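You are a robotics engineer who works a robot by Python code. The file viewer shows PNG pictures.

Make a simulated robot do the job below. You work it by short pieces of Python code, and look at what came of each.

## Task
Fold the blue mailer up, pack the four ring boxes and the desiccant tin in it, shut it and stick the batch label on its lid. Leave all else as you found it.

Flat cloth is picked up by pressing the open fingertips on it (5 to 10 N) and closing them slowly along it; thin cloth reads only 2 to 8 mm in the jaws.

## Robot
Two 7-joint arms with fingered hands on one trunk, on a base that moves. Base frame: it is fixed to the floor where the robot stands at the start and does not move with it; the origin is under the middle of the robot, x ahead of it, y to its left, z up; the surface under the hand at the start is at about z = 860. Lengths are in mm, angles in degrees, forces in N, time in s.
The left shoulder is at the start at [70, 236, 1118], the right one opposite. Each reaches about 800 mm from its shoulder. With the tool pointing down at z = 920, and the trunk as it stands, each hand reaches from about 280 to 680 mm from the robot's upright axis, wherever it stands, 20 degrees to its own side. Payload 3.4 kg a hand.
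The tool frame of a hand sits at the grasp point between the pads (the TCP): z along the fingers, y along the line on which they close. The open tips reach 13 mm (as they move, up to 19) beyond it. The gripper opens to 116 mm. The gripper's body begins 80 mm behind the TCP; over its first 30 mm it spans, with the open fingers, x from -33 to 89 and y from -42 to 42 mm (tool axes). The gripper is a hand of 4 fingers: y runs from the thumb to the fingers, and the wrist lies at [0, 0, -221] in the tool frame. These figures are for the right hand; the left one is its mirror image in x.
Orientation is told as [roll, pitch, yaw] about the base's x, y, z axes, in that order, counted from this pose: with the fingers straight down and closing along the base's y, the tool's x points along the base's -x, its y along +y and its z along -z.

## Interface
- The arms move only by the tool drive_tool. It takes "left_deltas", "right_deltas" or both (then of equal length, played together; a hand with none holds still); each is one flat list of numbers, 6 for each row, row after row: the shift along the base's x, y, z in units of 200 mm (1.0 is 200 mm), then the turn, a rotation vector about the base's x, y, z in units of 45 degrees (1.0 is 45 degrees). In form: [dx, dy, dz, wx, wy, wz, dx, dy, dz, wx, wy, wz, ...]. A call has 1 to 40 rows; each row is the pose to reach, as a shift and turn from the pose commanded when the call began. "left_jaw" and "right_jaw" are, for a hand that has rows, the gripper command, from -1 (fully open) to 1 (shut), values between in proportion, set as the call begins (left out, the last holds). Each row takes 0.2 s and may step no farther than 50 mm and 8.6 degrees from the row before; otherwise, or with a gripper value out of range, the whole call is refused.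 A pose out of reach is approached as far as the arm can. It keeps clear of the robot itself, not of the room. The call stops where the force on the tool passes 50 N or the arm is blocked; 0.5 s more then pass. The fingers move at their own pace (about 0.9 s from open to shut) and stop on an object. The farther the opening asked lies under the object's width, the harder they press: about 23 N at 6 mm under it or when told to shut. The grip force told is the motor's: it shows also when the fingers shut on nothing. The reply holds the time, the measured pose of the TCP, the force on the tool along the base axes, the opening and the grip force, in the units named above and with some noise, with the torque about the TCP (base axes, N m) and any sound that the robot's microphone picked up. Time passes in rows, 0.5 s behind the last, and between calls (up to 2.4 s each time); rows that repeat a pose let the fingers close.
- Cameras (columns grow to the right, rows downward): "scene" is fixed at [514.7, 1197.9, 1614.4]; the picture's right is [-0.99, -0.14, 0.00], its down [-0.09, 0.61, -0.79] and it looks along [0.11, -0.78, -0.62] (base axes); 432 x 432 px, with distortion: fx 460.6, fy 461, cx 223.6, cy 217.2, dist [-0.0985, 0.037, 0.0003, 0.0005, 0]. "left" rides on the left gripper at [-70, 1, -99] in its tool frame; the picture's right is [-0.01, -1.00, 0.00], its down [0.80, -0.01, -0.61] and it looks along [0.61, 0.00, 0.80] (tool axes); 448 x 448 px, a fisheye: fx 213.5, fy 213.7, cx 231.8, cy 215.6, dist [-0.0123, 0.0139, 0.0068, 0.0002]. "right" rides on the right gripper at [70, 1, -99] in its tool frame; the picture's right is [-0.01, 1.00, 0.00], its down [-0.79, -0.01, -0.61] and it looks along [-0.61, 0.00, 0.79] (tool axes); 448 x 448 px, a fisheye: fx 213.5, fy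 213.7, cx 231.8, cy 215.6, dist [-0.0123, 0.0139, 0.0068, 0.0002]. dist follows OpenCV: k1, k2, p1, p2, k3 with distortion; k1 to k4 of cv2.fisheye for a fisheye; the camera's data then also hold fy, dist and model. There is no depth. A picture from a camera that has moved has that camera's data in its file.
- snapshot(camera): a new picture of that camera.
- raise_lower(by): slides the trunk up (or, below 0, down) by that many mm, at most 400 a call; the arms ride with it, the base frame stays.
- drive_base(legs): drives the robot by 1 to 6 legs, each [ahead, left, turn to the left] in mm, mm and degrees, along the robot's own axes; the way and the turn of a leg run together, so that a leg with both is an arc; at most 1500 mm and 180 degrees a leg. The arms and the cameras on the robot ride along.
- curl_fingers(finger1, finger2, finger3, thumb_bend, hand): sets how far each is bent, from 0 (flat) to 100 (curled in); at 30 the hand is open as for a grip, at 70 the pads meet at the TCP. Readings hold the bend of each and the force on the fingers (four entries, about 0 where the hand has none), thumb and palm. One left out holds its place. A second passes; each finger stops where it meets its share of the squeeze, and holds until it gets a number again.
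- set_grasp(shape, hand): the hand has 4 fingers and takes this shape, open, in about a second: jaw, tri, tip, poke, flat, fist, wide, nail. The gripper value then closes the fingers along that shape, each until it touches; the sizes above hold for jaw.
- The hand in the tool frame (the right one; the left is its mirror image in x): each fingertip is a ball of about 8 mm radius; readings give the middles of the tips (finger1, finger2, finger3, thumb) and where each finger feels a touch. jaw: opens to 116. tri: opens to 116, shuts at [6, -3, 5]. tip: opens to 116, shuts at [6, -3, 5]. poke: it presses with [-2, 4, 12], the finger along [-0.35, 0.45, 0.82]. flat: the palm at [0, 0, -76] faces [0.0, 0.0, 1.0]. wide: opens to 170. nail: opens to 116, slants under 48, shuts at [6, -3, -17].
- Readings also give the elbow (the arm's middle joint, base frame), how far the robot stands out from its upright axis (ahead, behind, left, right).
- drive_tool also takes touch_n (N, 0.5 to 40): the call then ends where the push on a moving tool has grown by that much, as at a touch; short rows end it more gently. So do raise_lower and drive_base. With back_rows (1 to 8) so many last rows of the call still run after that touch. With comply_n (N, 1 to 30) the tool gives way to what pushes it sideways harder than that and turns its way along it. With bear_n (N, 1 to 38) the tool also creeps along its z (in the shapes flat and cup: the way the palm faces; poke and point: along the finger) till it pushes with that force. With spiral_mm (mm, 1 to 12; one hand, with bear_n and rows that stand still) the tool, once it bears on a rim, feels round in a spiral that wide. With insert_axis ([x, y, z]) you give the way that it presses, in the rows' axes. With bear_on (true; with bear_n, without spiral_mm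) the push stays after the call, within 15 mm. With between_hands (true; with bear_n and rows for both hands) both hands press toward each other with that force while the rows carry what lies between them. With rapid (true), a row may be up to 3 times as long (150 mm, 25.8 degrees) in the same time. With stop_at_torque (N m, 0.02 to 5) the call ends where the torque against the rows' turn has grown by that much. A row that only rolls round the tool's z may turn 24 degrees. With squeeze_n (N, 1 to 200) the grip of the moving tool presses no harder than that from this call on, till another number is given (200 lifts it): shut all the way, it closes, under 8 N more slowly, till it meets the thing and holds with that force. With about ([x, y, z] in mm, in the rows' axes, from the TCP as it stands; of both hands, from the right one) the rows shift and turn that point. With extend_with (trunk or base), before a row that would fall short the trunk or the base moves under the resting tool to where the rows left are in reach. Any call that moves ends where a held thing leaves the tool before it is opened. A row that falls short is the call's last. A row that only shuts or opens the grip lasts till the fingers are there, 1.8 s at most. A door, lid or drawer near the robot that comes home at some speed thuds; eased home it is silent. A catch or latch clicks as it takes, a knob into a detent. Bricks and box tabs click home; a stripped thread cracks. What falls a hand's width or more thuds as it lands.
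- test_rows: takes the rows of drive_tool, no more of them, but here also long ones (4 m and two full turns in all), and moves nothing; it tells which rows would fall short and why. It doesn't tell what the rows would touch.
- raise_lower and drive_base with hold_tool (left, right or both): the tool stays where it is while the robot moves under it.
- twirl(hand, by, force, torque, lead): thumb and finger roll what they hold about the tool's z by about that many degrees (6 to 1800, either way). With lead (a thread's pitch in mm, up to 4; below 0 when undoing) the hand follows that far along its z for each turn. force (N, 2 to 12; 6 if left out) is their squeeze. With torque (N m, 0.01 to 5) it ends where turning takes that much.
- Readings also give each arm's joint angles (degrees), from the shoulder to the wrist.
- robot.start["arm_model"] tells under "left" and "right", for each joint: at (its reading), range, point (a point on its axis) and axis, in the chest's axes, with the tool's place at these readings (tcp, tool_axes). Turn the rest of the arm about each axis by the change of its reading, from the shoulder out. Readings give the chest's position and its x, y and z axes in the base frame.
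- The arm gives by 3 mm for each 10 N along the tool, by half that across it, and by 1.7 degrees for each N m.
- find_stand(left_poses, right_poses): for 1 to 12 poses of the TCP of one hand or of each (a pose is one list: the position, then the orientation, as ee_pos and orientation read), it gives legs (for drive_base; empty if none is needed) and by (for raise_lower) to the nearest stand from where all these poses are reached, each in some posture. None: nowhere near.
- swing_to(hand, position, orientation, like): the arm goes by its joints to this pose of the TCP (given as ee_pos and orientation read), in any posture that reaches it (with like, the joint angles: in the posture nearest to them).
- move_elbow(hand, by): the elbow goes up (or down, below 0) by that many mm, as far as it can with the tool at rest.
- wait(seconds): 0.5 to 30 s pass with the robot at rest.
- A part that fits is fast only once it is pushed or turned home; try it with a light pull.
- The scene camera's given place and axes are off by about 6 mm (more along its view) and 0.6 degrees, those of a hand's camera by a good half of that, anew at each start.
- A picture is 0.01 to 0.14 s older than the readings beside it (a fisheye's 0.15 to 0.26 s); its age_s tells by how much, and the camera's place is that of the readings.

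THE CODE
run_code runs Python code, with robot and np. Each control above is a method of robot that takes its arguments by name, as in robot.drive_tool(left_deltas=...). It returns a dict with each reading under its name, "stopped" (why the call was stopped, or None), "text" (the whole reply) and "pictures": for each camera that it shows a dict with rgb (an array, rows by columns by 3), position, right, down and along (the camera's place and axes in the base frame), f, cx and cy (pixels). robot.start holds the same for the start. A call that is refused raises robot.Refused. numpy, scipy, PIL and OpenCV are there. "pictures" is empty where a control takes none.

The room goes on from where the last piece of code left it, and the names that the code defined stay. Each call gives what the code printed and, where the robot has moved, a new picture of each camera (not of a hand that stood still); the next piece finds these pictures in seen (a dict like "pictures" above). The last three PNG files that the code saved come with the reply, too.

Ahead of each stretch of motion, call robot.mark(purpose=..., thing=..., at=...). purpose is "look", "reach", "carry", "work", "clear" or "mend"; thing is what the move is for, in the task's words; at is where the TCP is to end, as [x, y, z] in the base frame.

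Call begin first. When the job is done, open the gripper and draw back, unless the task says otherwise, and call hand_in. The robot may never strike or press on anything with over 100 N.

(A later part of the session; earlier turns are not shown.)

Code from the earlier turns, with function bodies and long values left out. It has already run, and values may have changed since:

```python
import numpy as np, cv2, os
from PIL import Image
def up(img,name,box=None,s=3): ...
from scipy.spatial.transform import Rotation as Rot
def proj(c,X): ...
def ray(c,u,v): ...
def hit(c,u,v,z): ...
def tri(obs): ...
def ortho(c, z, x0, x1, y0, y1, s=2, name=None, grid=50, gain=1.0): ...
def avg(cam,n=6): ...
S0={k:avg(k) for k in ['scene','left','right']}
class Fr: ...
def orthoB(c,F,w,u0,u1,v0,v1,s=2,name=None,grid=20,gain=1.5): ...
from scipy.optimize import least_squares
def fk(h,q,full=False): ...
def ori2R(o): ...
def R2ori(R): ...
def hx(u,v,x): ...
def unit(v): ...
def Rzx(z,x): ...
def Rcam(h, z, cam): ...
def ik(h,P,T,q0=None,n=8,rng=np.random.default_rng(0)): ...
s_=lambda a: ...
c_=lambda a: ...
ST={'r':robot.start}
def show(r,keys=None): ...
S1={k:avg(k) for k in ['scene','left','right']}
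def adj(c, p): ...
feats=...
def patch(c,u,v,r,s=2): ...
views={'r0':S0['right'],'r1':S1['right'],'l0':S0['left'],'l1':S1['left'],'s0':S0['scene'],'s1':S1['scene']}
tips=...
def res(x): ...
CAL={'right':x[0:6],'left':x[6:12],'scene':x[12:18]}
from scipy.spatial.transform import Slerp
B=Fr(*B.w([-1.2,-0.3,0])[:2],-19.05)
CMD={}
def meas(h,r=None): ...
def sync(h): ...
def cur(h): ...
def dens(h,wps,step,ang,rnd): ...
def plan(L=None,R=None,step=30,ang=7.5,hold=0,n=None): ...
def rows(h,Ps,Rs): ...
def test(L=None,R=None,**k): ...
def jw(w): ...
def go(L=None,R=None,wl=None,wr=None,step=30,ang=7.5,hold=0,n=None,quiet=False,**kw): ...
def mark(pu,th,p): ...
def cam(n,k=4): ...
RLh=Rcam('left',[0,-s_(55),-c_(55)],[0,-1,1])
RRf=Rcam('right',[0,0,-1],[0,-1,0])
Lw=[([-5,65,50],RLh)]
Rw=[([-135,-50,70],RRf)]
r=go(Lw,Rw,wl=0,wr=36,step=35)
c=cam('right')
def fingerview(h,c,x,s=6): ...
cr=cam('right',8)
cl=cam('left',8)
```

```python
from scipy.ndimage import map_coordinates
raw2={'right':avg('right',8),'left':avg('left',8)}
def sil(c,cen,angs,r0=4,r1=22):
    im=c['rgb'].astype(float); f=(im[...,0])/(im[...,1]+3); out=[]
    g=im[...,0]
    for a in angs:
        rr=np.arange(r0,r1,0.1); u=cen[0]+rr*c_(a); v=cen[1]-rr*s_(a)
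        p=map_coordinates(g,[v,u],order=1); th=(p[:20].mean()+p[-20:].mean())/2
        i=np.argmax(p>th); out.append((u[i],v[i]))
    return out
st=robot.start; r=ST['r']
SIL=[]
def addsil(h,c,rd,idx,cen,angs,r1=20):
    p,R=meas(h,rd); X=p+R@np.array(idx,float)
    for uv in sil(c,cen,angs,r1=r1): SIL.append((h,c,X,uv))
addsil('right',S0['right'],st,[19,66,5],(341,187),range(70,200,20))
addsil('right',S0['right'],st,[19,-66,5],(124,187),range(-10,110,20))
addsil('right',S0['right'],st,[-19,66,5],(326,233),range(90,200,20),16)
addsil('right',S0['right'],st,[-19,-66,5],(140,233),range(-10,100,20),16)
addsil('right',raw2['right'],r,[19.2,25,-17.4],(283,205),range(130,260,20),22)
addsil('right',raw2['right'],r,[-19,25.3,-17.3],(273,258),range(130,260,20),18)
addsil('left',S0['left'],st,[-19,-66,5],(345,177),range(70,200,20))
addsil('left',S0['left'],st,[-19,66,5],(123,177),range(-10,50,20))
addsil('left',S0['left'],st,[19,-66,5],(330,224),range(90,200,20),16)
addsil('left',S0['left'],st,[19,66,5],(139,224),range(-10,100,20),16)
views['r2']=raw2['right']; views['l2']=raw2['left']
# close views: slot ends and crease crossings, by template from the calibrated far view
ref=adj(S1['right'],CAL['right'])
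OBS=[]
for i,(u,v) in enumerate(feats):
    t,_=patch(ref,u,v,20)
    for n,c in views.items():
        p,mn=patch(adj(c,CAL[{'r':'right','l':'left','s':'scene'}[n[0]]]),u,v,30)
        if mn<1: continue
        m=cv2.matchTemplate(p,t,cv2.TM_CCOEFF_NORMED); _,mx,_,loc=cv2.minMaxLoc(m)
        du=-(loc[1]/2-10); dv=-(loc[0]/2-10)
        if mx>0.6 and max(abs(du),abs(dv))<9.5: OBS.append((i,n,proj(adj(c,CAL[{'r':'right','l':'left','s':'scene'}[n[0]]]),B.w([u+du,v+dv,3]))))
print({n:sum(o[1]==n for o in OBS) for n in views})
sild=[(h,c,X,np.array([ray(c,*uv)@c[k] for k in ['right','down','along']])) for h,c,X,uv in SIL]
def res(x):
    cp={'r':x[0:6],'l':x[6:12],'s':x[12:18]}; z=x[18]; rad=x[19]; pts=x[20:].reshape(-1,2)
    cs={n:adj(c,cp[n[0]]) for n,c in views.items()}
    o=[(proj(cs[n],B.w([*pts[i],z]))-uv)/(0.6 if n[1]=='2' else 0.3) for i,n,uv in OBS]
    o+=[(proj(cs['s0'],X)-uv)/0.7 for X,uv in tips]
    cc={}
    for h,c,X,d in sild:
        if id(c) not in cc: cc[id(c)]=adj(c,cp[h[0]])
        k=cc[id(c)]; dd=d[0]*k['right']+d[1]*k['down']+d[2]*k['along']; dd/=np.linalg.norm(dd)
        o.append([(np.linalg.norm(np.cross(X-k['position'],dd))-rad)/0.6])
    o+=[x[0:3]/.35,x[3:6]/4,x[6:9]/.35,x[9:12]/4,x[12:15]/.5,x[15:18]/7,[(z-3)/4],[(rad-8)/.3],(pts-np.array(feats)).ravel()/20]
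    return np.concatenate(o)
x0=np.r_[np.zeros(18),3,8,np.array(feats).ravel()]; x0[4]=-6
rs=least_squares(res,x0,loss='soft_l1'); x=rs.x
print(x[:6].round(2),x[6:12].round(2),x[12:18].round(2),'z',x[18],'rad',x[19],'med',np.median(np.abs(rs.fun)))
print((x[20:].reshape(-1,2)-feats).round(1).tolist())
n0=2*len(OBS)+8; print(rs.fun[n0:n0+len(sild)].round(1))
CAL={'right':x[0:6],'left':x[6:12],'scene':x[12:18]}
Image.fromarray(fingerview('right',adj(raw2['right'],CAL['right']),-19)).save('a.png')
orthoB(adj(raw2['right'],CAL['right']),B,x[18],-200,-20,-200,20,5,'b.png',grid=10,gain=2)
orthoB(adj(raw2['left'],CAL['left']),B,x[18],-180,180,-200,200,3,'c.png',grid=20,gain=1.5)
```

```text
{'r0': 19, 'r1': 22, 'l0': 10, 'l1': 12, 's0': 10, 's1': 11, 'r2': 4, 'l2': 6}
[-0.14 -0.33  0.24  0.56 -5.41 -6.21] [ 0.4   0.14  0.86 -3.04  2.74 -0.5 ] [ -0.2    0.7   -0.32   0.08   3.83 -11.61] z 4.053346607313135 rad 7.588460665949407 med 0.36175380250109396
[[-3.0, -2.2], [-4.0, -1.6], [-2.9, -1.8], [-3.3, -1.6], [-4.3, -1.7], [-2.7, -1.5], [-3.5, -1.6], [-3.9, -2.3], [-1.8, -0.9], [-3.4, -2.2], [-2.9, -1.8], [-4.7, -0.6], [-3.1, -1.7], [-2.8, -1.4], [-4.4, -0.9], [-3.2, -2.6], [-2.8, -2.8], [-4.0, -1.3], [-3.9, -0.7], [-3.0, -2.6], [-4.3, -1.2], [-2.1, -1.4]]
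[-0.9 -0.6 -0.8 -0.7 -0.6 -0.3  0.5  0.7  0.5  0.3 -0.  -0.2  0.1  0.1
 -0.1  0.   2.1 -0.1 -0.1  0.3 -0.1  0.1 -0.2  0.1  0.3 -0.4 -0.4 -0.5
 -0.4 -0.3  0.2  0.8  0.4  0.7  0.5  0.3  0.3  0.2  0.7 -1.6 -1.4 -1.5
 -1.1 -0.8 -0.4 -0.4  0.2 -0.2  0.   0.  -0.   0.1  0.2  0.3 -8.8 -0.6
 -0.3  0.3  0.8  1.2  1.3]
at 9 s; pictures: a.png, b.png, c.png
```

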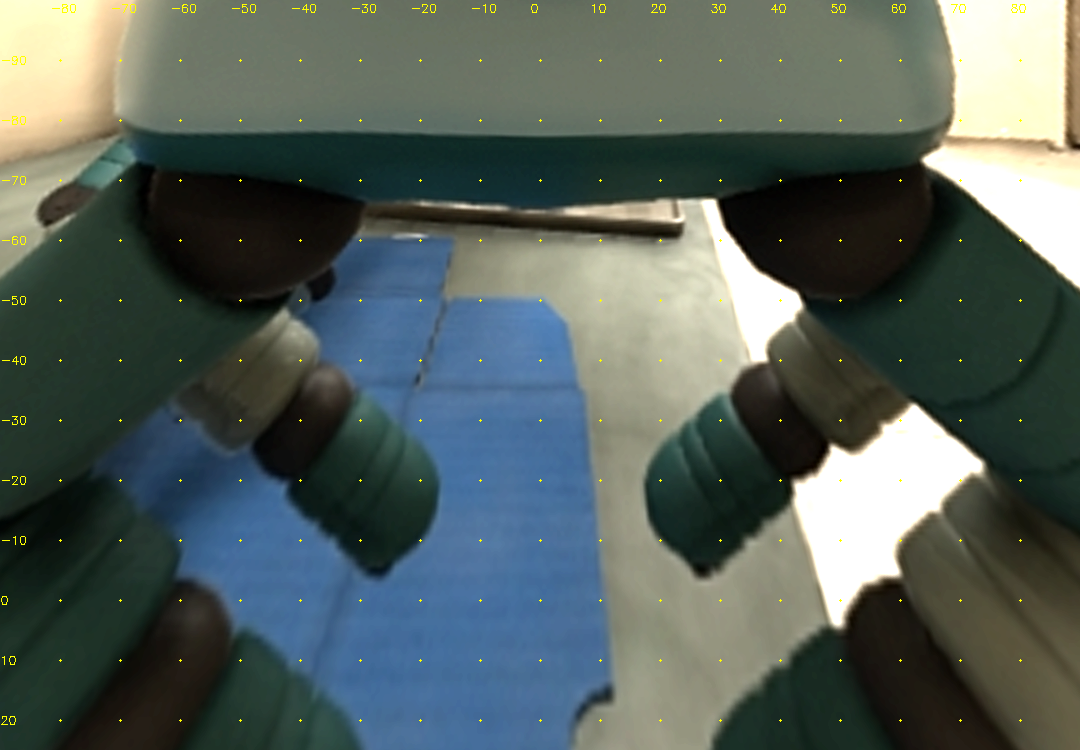

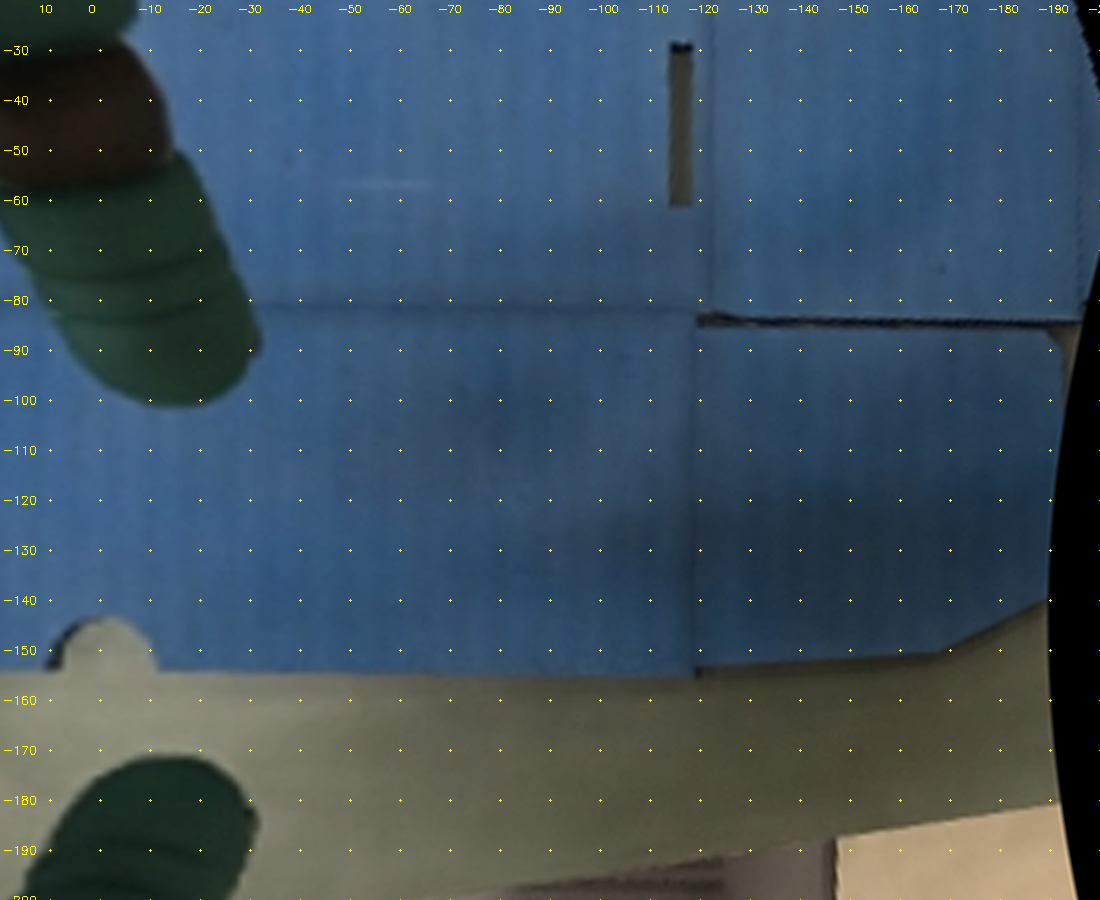

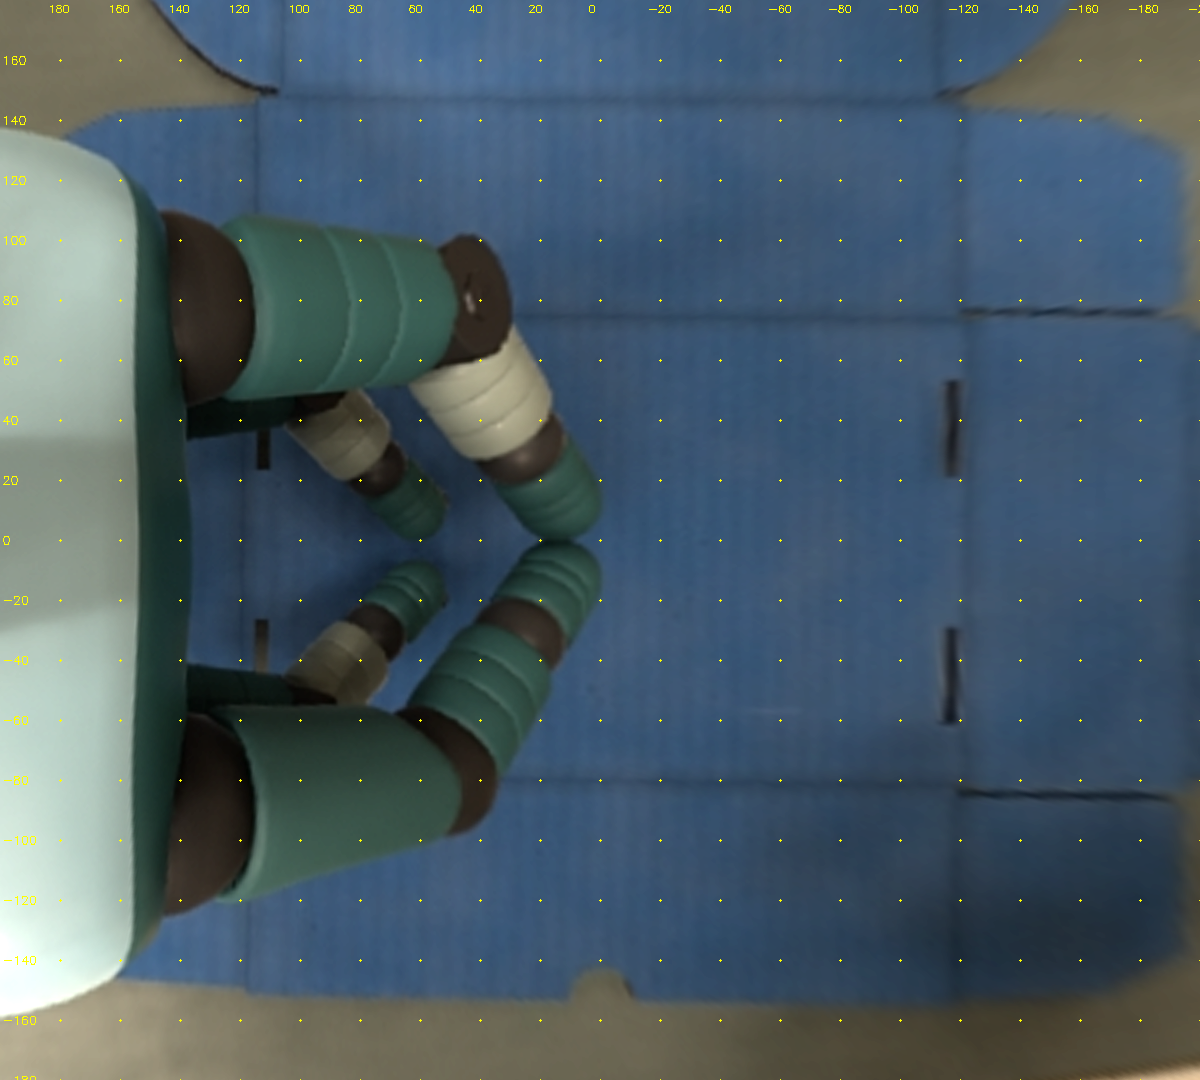

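```python
B=Fr(*B.w([-3.2,-2,0])[:2],-19.4)
def tcp_for(tip,R,loc): return np.array(tip,float)-R@np.array(loc,float)
RRf=Rcam('right',[s_(27),0,-c_(27)],[0,-1,0])
NT=[0,25.2,-17.3]
Rw=[(tcp_for([-163,-62,22],RRf,NT),RRf)]
Lw=[([0,65,38],RLh)]
test(Lw,Rw)
mark('reach','blue mailer',Rw[0][0])
r=go(Lw,Rw,step=20,ang=6)
r=go(L=[([0,65,20],None)],step=2,touch_n=10)
r=go(R=[(tcp_for([-163,-62,2],RRf,NT),None)],step=2,touch_n=2)
p,R=meas('right'); print([B.b(p+R@np.array(t)).round(1) for t in r['right_fingertips']])
p,R=meas('left'); print([B.b(p+R@np.array(t)).round(1) for t in r['left_fingertips']])
```

```text
TEST 4 every row is in reach
left fingertips at the last pose, as now bent (base frame): [[425.0, 16.0, 911.0], [432.0, 38.0, 881.0], [419.0, 42.0, 881.0], [413.0, 21.0, 912.0]]
right fingertips at the last pose, as now bent (base frame): [[221.0, -50.0, 882.0], [234.0, -15.0, 882.0], [276.0, -29.0, 905.0], [263.0, -65.0, 905.0]]
t 10.7 stopped: None
L box [-0.5 64.1 38. ] z [-0.   -0.82 -0.57] x [ 0.    0.57 -0.82] F [-0.3  0.1 -0.2] T [-0.02  0.    0.05] w 0.0 g 23.0 ff [0.0, 0.0, 0.0, 0.1, 0.2, 0.0] q [64, 53, -86, 97, -54, 44, -164]
R box [-131.1  -62.1   18.6] z [ 0.46  0.   -0.89] x [ 0. -1. -0.] F [ 0.5  0.4 -0.1] T [-0.01  0.04 -0.02] w 34.6 g 0.0 ff [0.0, 0.0, 0.0, 0.1, 0.0, 0.1] q [87, 28, -115, 138, 43, -87, -62]
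t 13.2 stopped: stopped in row 10 (left hand): the force on the tool changed by as much as was asked; the commanded pose now lies on the row's line, as far along as the tool got
L box [-0.2 64.8 29.9] z [-0.   -0.82 -0.57] x [ 0.    0.57 -0.82] F [-1.  -0.7  3. ] T [-0.02 -0.01  0.03] w 0.0 g 23.2 ff [0.0, 0.0, 0.0, 0.0, 0.1, 0.0] q [63, 52, -86, 96, -54, 44, -165]
R box [-131.1  -62.2   18.5] z [ 0.45  0.   -0.89] x [ 0. -1. -0.] F [-0.3  0.4  0.7] T [-0.    0.03  0.01] w 34.6 g 0.0 ff [0.1, 0.1, 0.0, 0.0, 0.1, 0.0] q [87, 28, -115, 138, 43, -87, -62]
t 15.8 stopped: stopped in row 10 (right hand): the force on the tool changed by as much as was asked; the commanded pose now lies on the row's line, as far along as the tool got
L box [-0.3 64.8 29.9] z [ 0.   -0.82 -0.57] x [ 0.    0.57 -0.82] F [-0.2 -0.1  2.4] T [0.   0.   0.02] w 0.0 g 23.1 ff [0.0, 0.0, 0.0, 0.1, 0.1, 0.0] q [62, 52, -86, 96, -54, 44, -165]
R box [-131.9  -62.     4.4] z [ 0.45  0.   -0.89] x [ 0. -1. -0.] F [-0.3 -0.7  1.5] T [-0.01  0.11  0.02] w 34.2 g 0.1 ff [1.0, 1.1, 0.0, 0.0, 0.0, 0.0] q [85, 27, -117, 137, 40, -86, -61]
  >> right_touch: [[18.4, 28.0, -9.9], [-18.9, 27.5, -9.4], -, -]
[array([-161.7,  -81.5,    8.8]), array([-162.5,  -43.1,    8.2]), array([-117.2,  -42.1,   30.9]), array([-117.3,  -81.1,   32.1])]
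[array([ 6.4, 50.8, 42.7]), array([ 5. , 71.8, 12. ]), array([-4.9, 73.3, 11.6]), array([-3.3, 51.5, 43.8])]
at 16 s; pictures: scene, right, left
```

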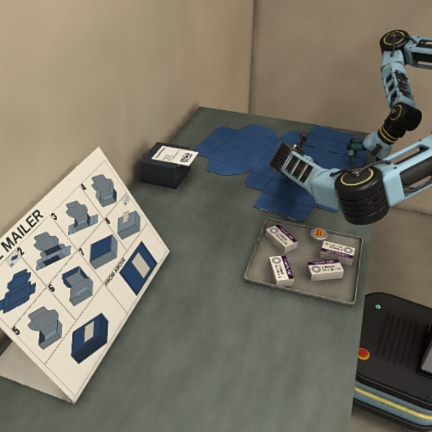

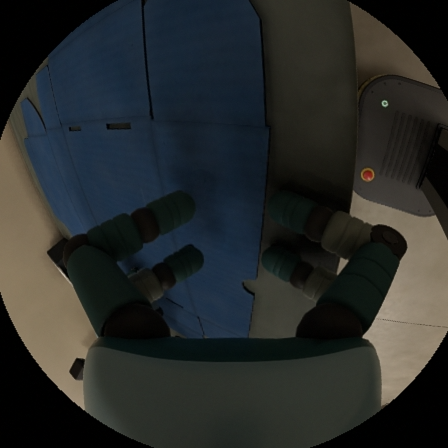

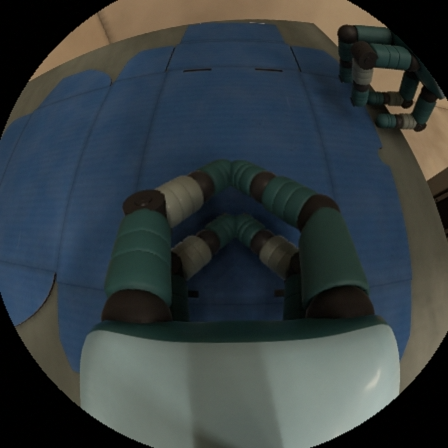

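```python
def rel(h,d): return cur(h)[0]+np.array(d,float)
def tipsB(h):
    p,R=meas(h); return np.array([B.b(p+R@np.array(t)) for t in ST['r'][h+'_fingertips']]).round(1)
mark('work','blue mailer',rel('right',[20,0,0]))
r=go(L=[(rel('left',[0,0,-4]),None)],n=1,hold=1)
r=go(R=[(rel('right',[16,0,0]),None)],step=2,touch_n=4)
print(tipsB('right'))
up(np.clip(cam('right')['rgb']*2.2,0,255).astype(np.uint8),'a.png',(200,140,360,330),7)
```

```text
t 16.6 stopped: None
L box [-0.3 64.8 29.8] z [ 0.   -0.82 -0.57] x [ 0.    0.57 -0.82] F [-1.  -0.9 10.5] T [0.03 0.03 0.04] w 0.0 g 23.0 ff [0.0, 0.0, 0.1, 0.0, 0.0, 0.1] q [62, 52, -85, 96, -54, 44, -166]
R box [-132.4  -62.1    4.8] z [ 0.45  0.   -0.89] x [ 0. -1. -0.] F [ 0.6 -0.1  2.5] T [ 0.01  0.09 -0.01] w 34.6 g 0.0 ff [1.5, 1.3, 0.0, 0.0, 0.0, 0.1] q [85, 27, -117, 137, 40, -86, -61]
  >> right_touch: [[18.7, 28.1, -10.2], [-18.4, 28.6, -10.1], -, -]
t 18.4 stopped: stopped in row 6 (right hand): the force on the tool changed by as much as was asked; the commanded pose now lies on the row's line, as far along as the tool got
L box [ 0.2 65.  29.9] z [ 0.   -0.82 -0.57] x [ 0.    0.57 -0.82] F [-0.1 -0.6  2.2] T [-0.02  0.03  0.01] w 0.0 g 22.9 ff [0.1, 0.1, 0.0, 0.0, 0.0, 0.1] q [62, 52, -85, 96, -54, 44, -165]
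R box [-126.1  -64.     4.4] z [ 0.45  0.   -0.89] x [ 0. -1. -0.] F [-0.1 -0.3  5. ] T [0.01 0.07 0.03] w 35.7 g 0.0 ff [2.0, 1.8, 0.1, 0.0, 0.0, 0.1] q [86, 28, -116, 136, 41, -85, -63]
  >> right_touch: [[18.7, 27.0, -9.0], [-17.9, 26.5, -8.8], -, -]
[[-156.1  -83.1    7.1]
 [-156.2  -44.6    6.7]
 [-111.4  -44.1   30.9]
 [-111.5  -83.1   32.1]]
at 18 s; pictures: scene, right, a.png
```

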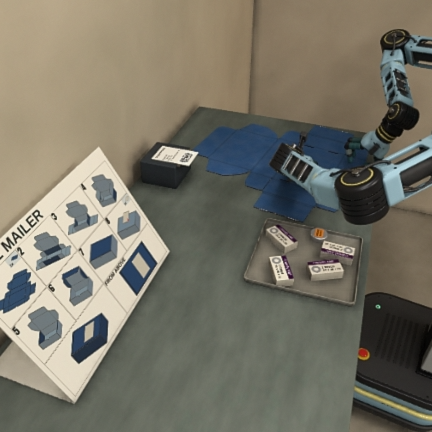

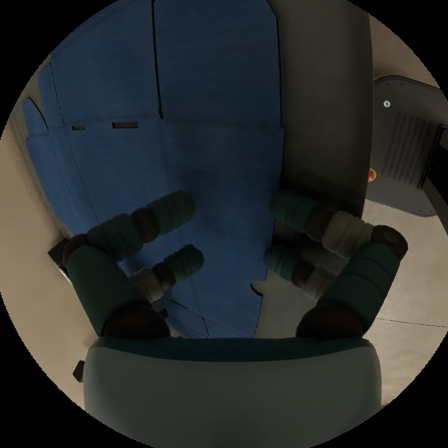

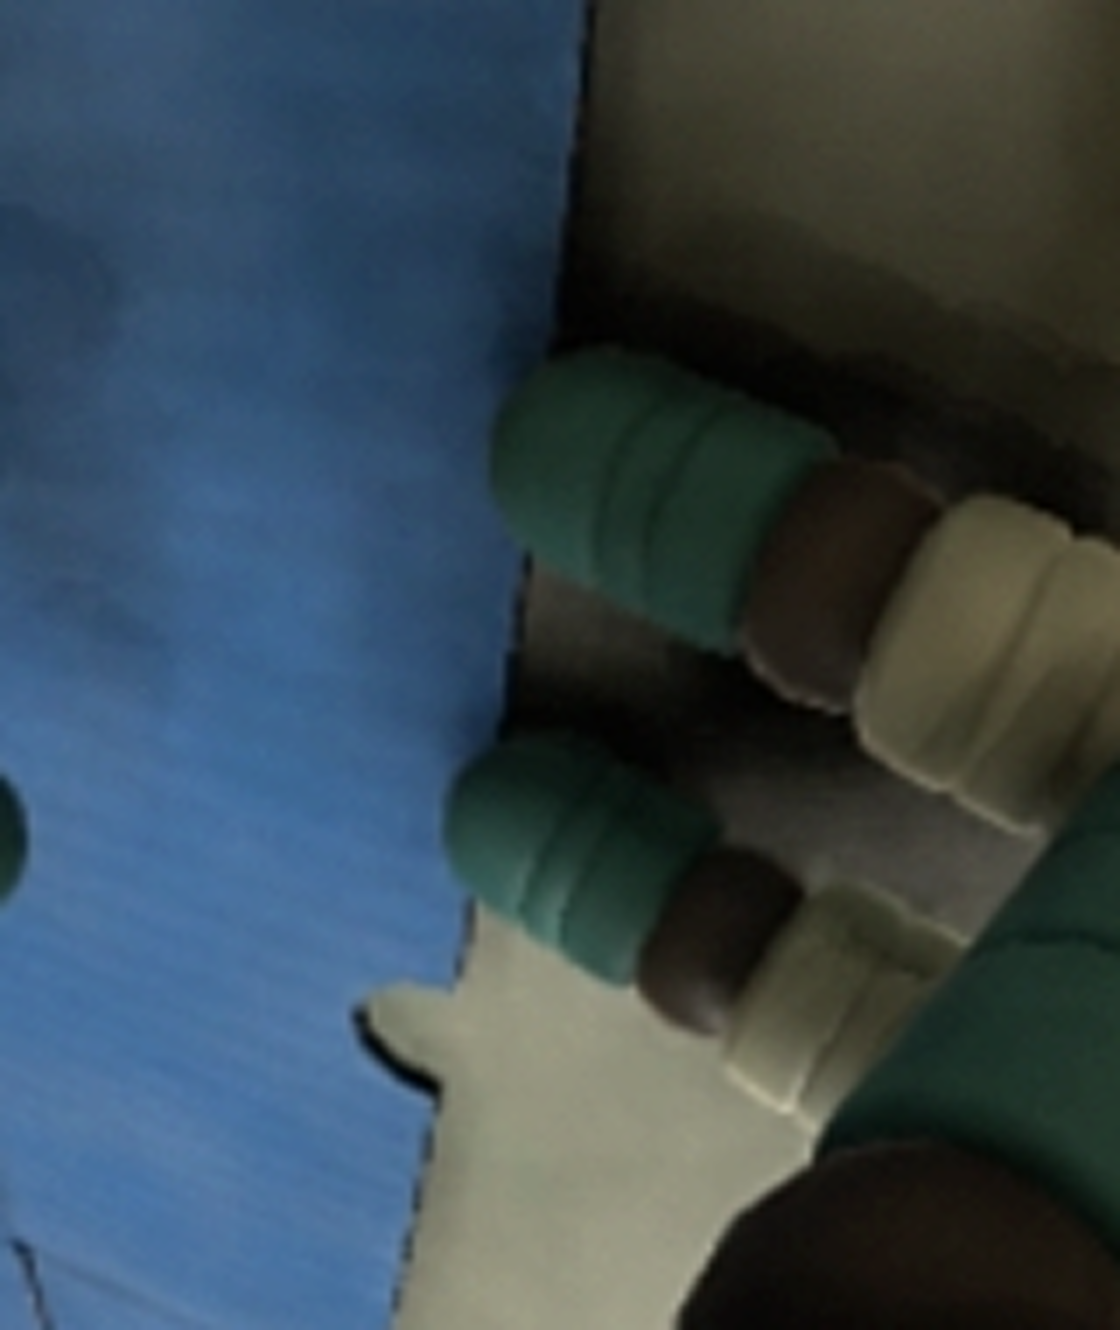

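```python
r=go(L=[(rel('left',[0,0,0]),None)],n=1,hold=4,bear_n=18,bear_on=True,insert_axis=[0,0,-1])
print(r['text'][:300])
r=go(R=[(rel('right',[4,0,0.5]),None)],step=2,hold=1)
print(tipsB('right'))
up(np.clip(cam('right')['rgb']*2.2,0,255).astype(np.uint8),'a.png',(200,140,360,330),7)
```

```text
off left 0.9 0.4
t 19.6 stopped: None
L box [ 0.  65.  29.7] z [ 0.   -0.82 -0.57] x [ 0.    0.57 -0.82] F [-0.7 -0.  17.7] T [0.06 0.08 0.01] w 0.0 g 23.3 ff [0.1, 0.1, 0.0, 0.0, 0.0, 0.1] q [62, 52, -85, 95, -54, 44, -166]
R box [-127.1  -63.2    4.5] z [ 0.45  0.   -0.89] x [ 0. -1. -0.] F [ 0.1 -0.3  2.1] T [ 0.01  0.08 -0.04] w 34.7 g 0.1 ff [1.0, 1.1, 0.0, 0.0, 0.1, 0.1] q [85, 28, -116, 136, 41, -85, -63]
  >> right_touch: [[18.6, 28.5, -9.8], [-18.3, 29.1, -10.3], -, -]
clock: 19.6
left_ee_pos: [423.7, 33.6, 889.7]
left_orientation: [0.5, -55.3, -109.9]
left_contact_force: [-0.7, 0.2, 17.7]
left_mean force: [-0.55, 0.41, 12.84]
left_still pressing with: 18
left_torque: [0.08, 0.06, 0.01]
left_width: 0.0
left_grasp_force: 23.3
left_shape: jaw
left_bend: [71.0, 72.0,
  off right 2.7 0.1
t 20.7 stopped: None
L box [ 0.  65.  29.7] z [ 0.   -0.82 -0.57] x [ 0.01  0.57 -0.82] F [-0.2  0.5 17.2] T [0.04 0.04 0.01] w 0.0 g 23.1 ff [0.1, 0.1, 0.0, 0.1, 0.0, 0.0] q [62, 52, -85, 95, -54, 44, -166]
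R box [-125.3  -62.9    5.1] z [ 0.45  0.   -0.89] x [ 0. -1.  0.] F [-6.   0.8  1.5] T [0.03 0.1  0.02] w 35.3 g 0.0 ff [2.2, 4.0, 0.0, 0.0, 0.0, 0.1] q [86, 28, -116, 136, 41, -85, -63]
  >> right_touch: [[18.4, 23.0, -9.2], [-19.5, 24.5, -9.0], -, -]
[[-155.8  -81.7    8.5]
 [-156.5  -43.7    9.1]
 [-110.7  -42.9   31.6]
 [-110.7  -81.9   32.8]]
at 21 s; pictures: scene, a.png
```

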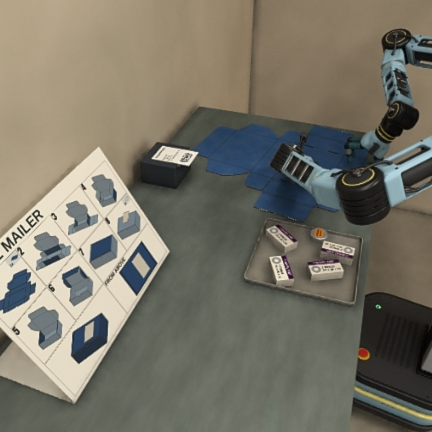

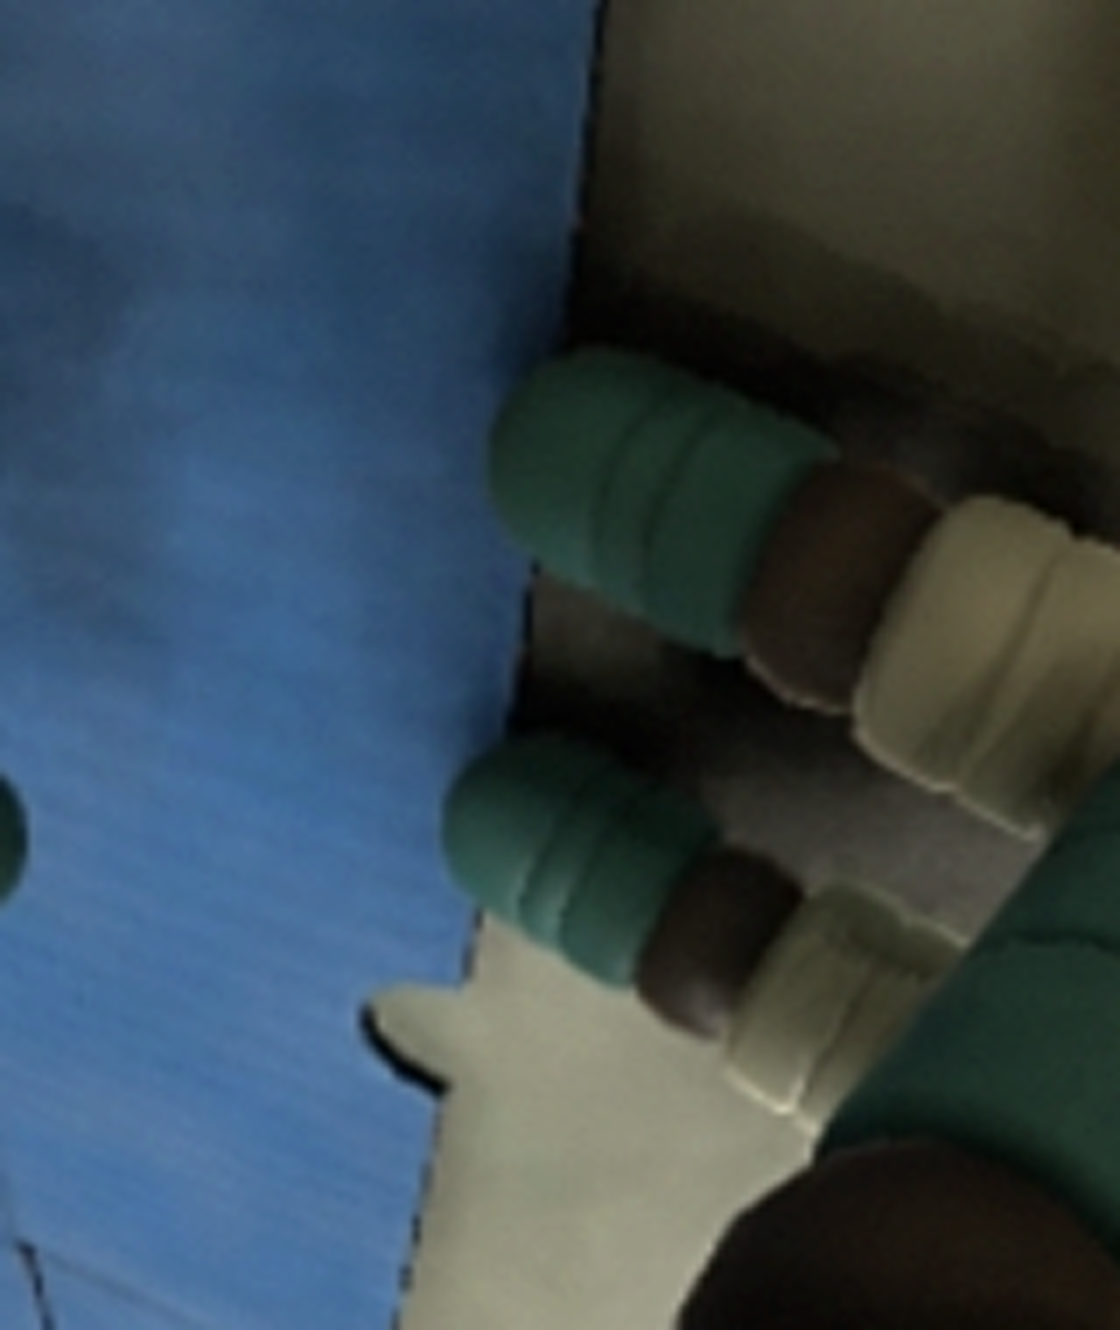

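```python
r=go(R=[(rel('right',[1,0,5]),None),(rel('right',[3,0,12]),None)],step=3,hold=1)
print(tipsB('right'))
up(np.clip(cam('right')['rgb']*2.2,0,255).astype(np.uint8),'a.png',(200,140,360,330),7)
```

```text
t 22.1 stopped: None
L box [ 2.2 65.7 29.7] z [ 0.   -0.82 -0.57] x [ 0.01  0.57 -0.82] F [ 1.8  0.5 18. ] T [ 0.04 -0.04  0.03] w 0.0 g 22.6 ff [0.0, 0.0, 0.0, 0.1, 0.0, 0.0] q [62, 52, -85, 95, -54, 44, -166]
R box [-122.   -63.1   17.5] z [ 0.45  0.   -0.89] x [ 0.01 -1.   -0.  ] F [-6.  -1.1 -1.6] T [-0.05  0.    0.14] w 36.3 g 0.0 ff [1.2, 5.2, 0.1, 0.0, 0.1, 0.0] q [87, 29, -115, 136, 43, -85, -64]
  >> right_touch: [[15.3, 24.8, -7.2], [-21.4, 25.8, -6.8], -, -]
[[-152.3  -82.9   19.8]
 [-152.7  -44.5   19.3]
 [-107.4  -43.1   44. ]
 [-107.3  -82.1   45.2]]
at 22 s; pictures: scene, right, a.png
```

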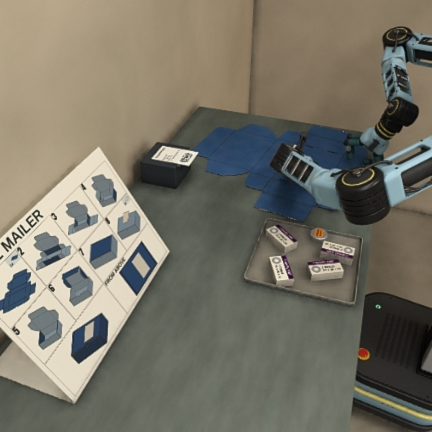

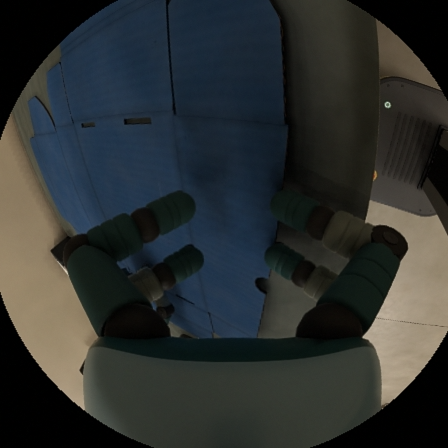

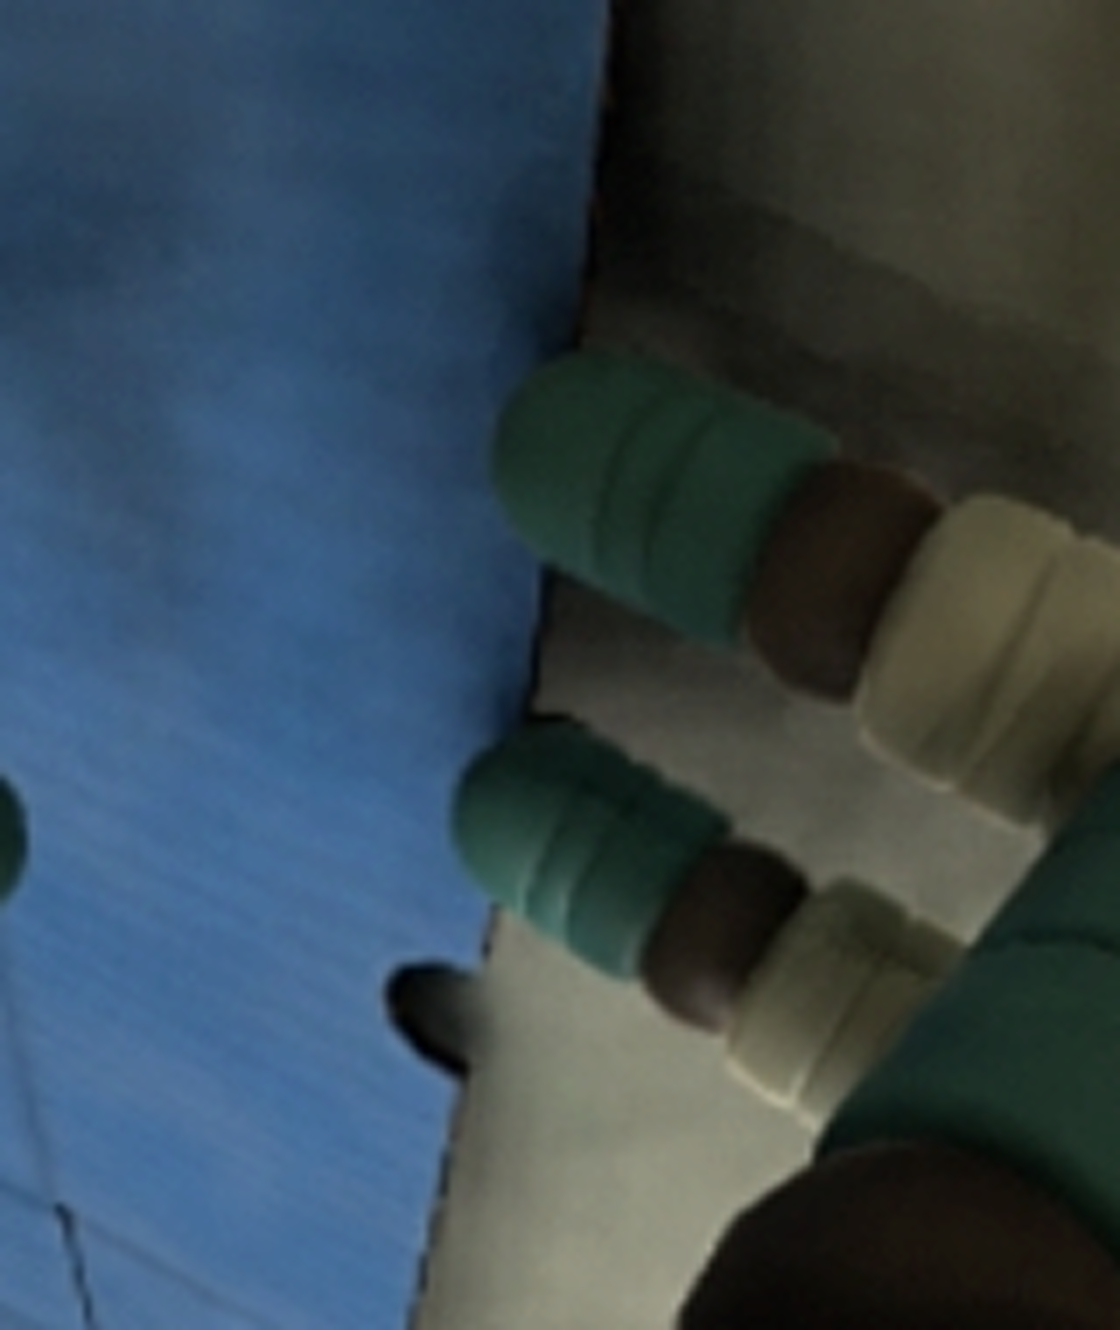

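```python
def HT(p,ax,a):
    R=Rot.from_rotvec(np.radians(a)*np.array(ax,float)).as_matrix(); T=np.eye(4); T[:3,:3]=R; T[:3,3]=np.array(p,float)-R@np.array(p,float); return T
HZ=1.5
A=dict(F=0,K=0,lid=0,tuck=0,fl=0,fr=0,eFl=0,eFr=0,eKl=0,eKr=0,ol=0,sl=0,il=0,orr=0,sr=0,ir=0)
def model(A):
    I=np.eye(4); T={'base':I}; G={}
    G['base']=[(-77.5,-120.5),(77.5,-120.5),(77.5,120.5),(-77.5,120.5)]
    T['F']=HT([-77.5,0,HZ],[0,1,0],A['F']); G['F']=[(-77.5,-117.5),(-150.5,-117.5),(-150.5,-11),(-141,-6),(-141,6),(-150.5,11),(-150.5,117.5),(-77.5,117.5)]
    T['K']=HT([77.5,0,HZ],[0,-1,0],A['K']); G['K']=[(77.5,-117.5),(150.5,-117.5),(150.5,117.5),(77.5,117.5)]
    T['lid']=T['K']@HT([150.5,0,HZ],[0,-1,0],A['lid']); G['lid']=[(150.5,-110),(302.5,-110),(302.5,110),(150.5,110)]
    T['tuck']=T['lid']@HT([302.5,0,HZ],[0,-1,0],A['tuck']); G['tuck']=[(302.5,-106),(355,-105),(366,-100),(370,-88),(370,88),(366,100),(355,105),(302.5,106)]
    for s,k,o in ((1,'l','ol'),(-1,'r','orr')):
        T['f'+k]=T['lid']@HT([0,110*s,HZ],[s,0,0],A['f'+k]); G['f'+k]=[(u,v*s) for u,v in [(153,110),(159,126),(172,143),(196,162),(222,174),(274,174),(294,110)]]
        T['eF'+k]=T['F']@HT([0,117.5*s,HZ],[s,0,0],A['eF'+k]); G['eF'+k]=[(u,v*s) for u,v in [(-81,117.5),(-81,191),(-134,191),(-145.5,167),(-148.5,117.5)]]
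        T['eK'+k]=T['K']@HT([0,117.5*s,HZ],[s,0,0],A['eK'+k]); G['eK'+k]=[(-u,v) for u,v in G['eF'+k]]
        T[o]=HT([0,120.5*s,HZ],[s,0,0],A[o]); G[o]=[(u,v*s) for u,v in [(-78,120.5),(-78,194),(78,194),(78,120.5)]]
        T['s'+k]=T[o]@HT([0,194*s,HZ],[s,0,0],A['s'+k]); G['s'+k]=[(u,v*s) for u,v in [(-74.5,194),(-74.5,200.5),(74.5,200.5),(74.5,194)]]
        T['i'+k]=T['s'+k]@HT([0,200.5*s,HZ],[s,0,0],A['i'+k]); G['i'+k]=[(u,v*s) for u,v in [(-74.5,200.5),(-72,272),(72,272),(74.5,200.5)]]
        for q in (1,-1):
            n='slot%s%d'%(k,q); T[n]=I; G[n]=[(q*26,112*s),(q*57,112*s),(q*57,116.5*s),(q*26,116.5*s)]
    return T,G
def mp(A,pan,u,v,w=HZ): return (model(A)[0][pan]@[u,v,w,1])[:3]
def overlay(c,name,box=None,s=3,gain=1.6,A_=None,F=None,only=None,w=2.0):
    T,G=model(A_ or A); F=F or B
    x0,y0,x1,y1=box or (0,0,c['rgb'].shape[1],c['rgb'].shape[0])
    im=cv2.resize(np.ascontiguousarray(c['rgb'][y0:y1,x0:x1]),None,fx=s,fy=s,interpolation=cv2.INTER_CUBIC); im=np.clip(im*float(gain),0,255).astype(np.uint8)
    for k,g in G.items():
        if only is not None and k not in only: continue
        g=np.array(g,float)
        for a,b in zip(g,np.roll(g,-1,0)):
            n=max(2,int(np.linalg.norm(a-b)/4)); P=np.linspace(a,b,n)
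            X=F.w((np.c_[P,np.full(n,w),np.ones(n)]@T[k].T)[:,:3]); ok=(X-c['position'])@c['along']>0
            for uv in ((proj(c,X[ok])-[x0,y0]+.5)*s): cv2.circle(im,(int(uv[0]),int(uv[1])),1,(255,230,0),-1)
    if name: Image.fromarray(im).save(name)
    return im
A['F']=9
cl=cam('left'); cr=cam('right')
overlay(cl,'a.png',(0,0,448,340),3,1.4); overlay(cr,'b.png',(0,0,448,340),3,2.2)
```

```text
at 22 s; pictures: a.png, b.png
```

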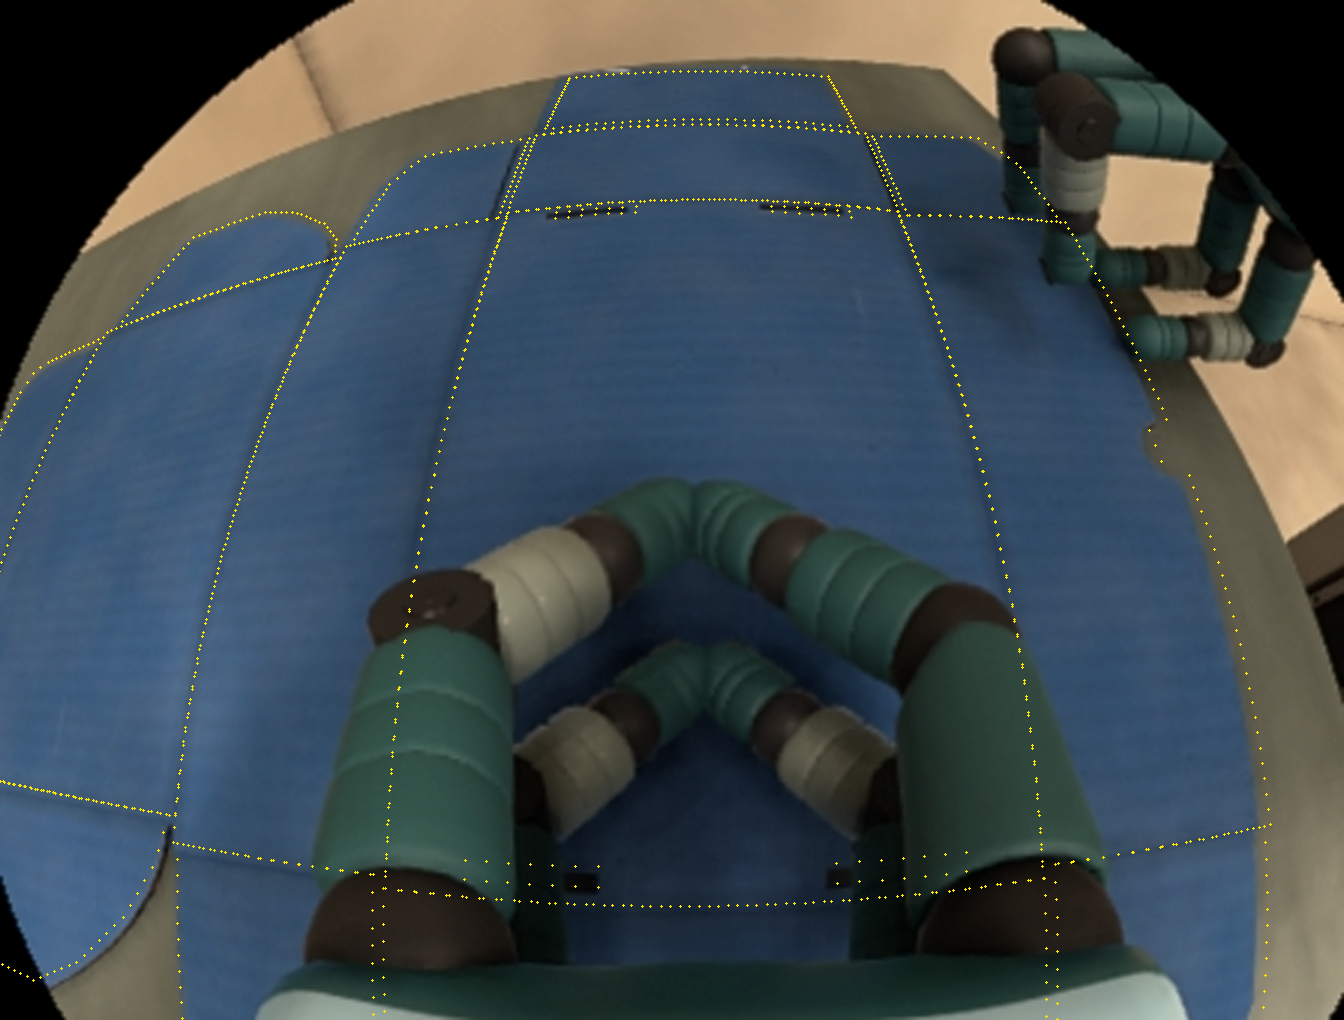

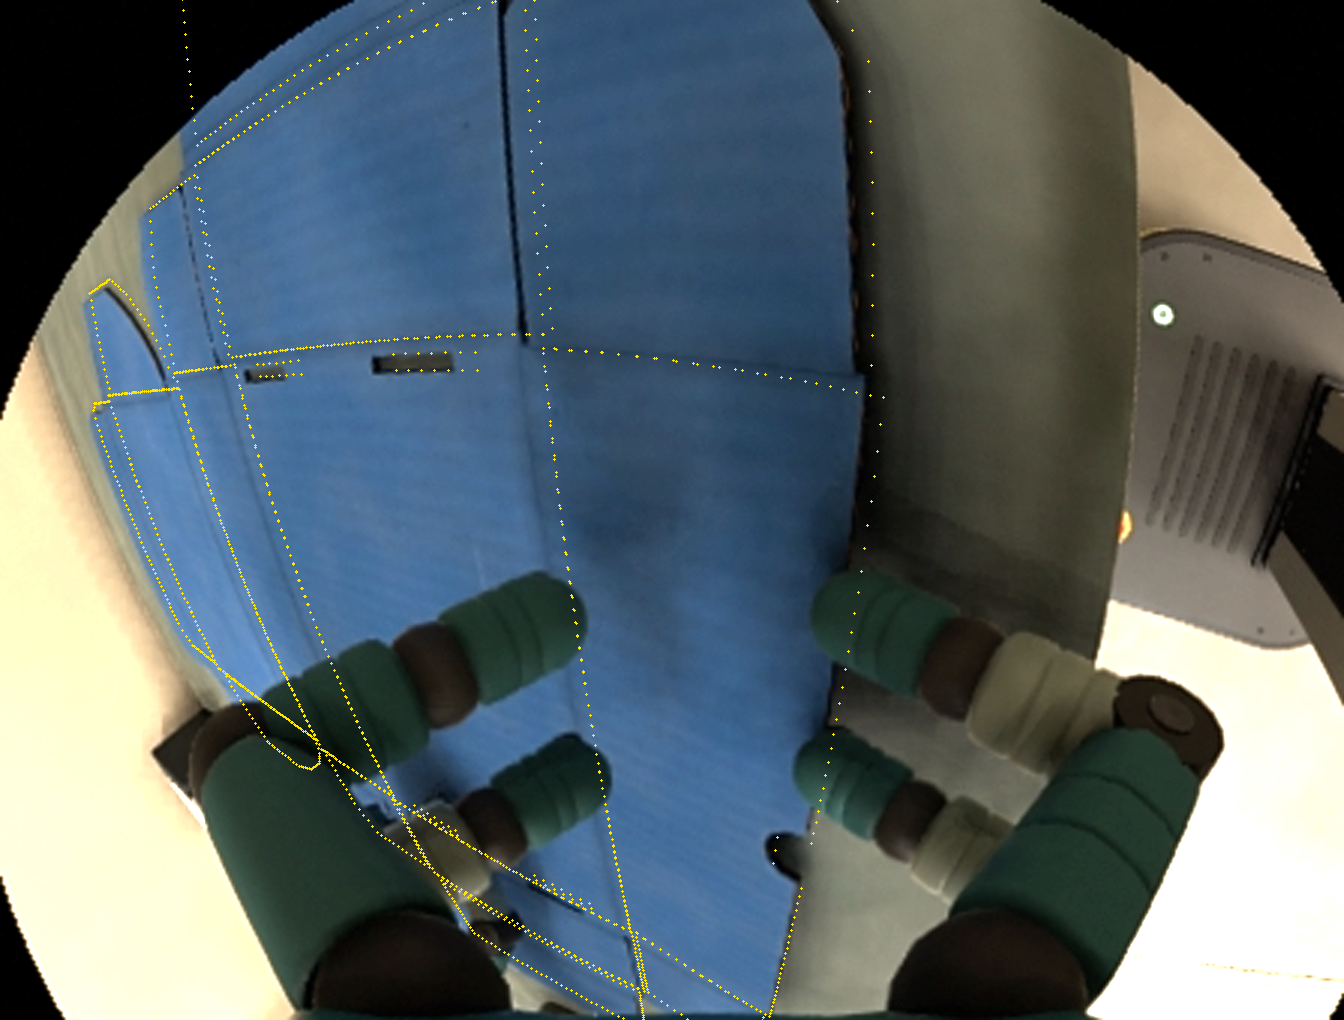

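```python
p0=cur('right')[0]; a0=6.8; Rr_=72.8
wp=[(p0+Rr_*np.array([-c_(a)+c_(a0),0,s_(a)-s_(a0)]),None) for a in np.arange(11,53,4)]
mark('work','blue mailer',wp[-1][0])
r=go(R=wp,n=len(wp),hold=1)
print(tipsB('right'))
A['F']=51
cl=cam('left'); cr=cam('right')
overlay(cl,'a.png',(0,0,448,340),3,1.4); overlay(cr,'b.png',(0,0,448,340),3,2.2,only=['F','eFr'])
```

```text
t 24.9 stopped: None
L box [ 2.4 65.7 29.7] z [ 0.01 -0.82 -0.57] x [ 0.01  0.57 -0.82] F [ 0.9  0.1 16.8] T [ 0.09 -0.02  0.  ] w 0.0 g 23.9 ff [0.1, 0.1, 0.0, 0.0, 0.1, 0.0] q [62, 52, -85, 95, -54, 44, -166]
R box [-93.3 -63.   64. ] z [ 0.45  0.   -0.89] x [ 0. -1.  0.] F [-0.3  0.1  0.7] T [-0.03  0.01 -0.02] w 35.3 g 0.1 ff [0.0, 0.1, 0.0, 0.0, 0.0, 0.0] q [93, 32, -108, 136, 54, -85, -71]
[[-123.7  -82.7   66.2]
 [-122.9  -43.1   67.5]
 [ -78.7  -43.1   90.5]
 [ -78.8  -82.1   91.7]]
at 25 s; pictures: scene, right, a.png, b.png
```

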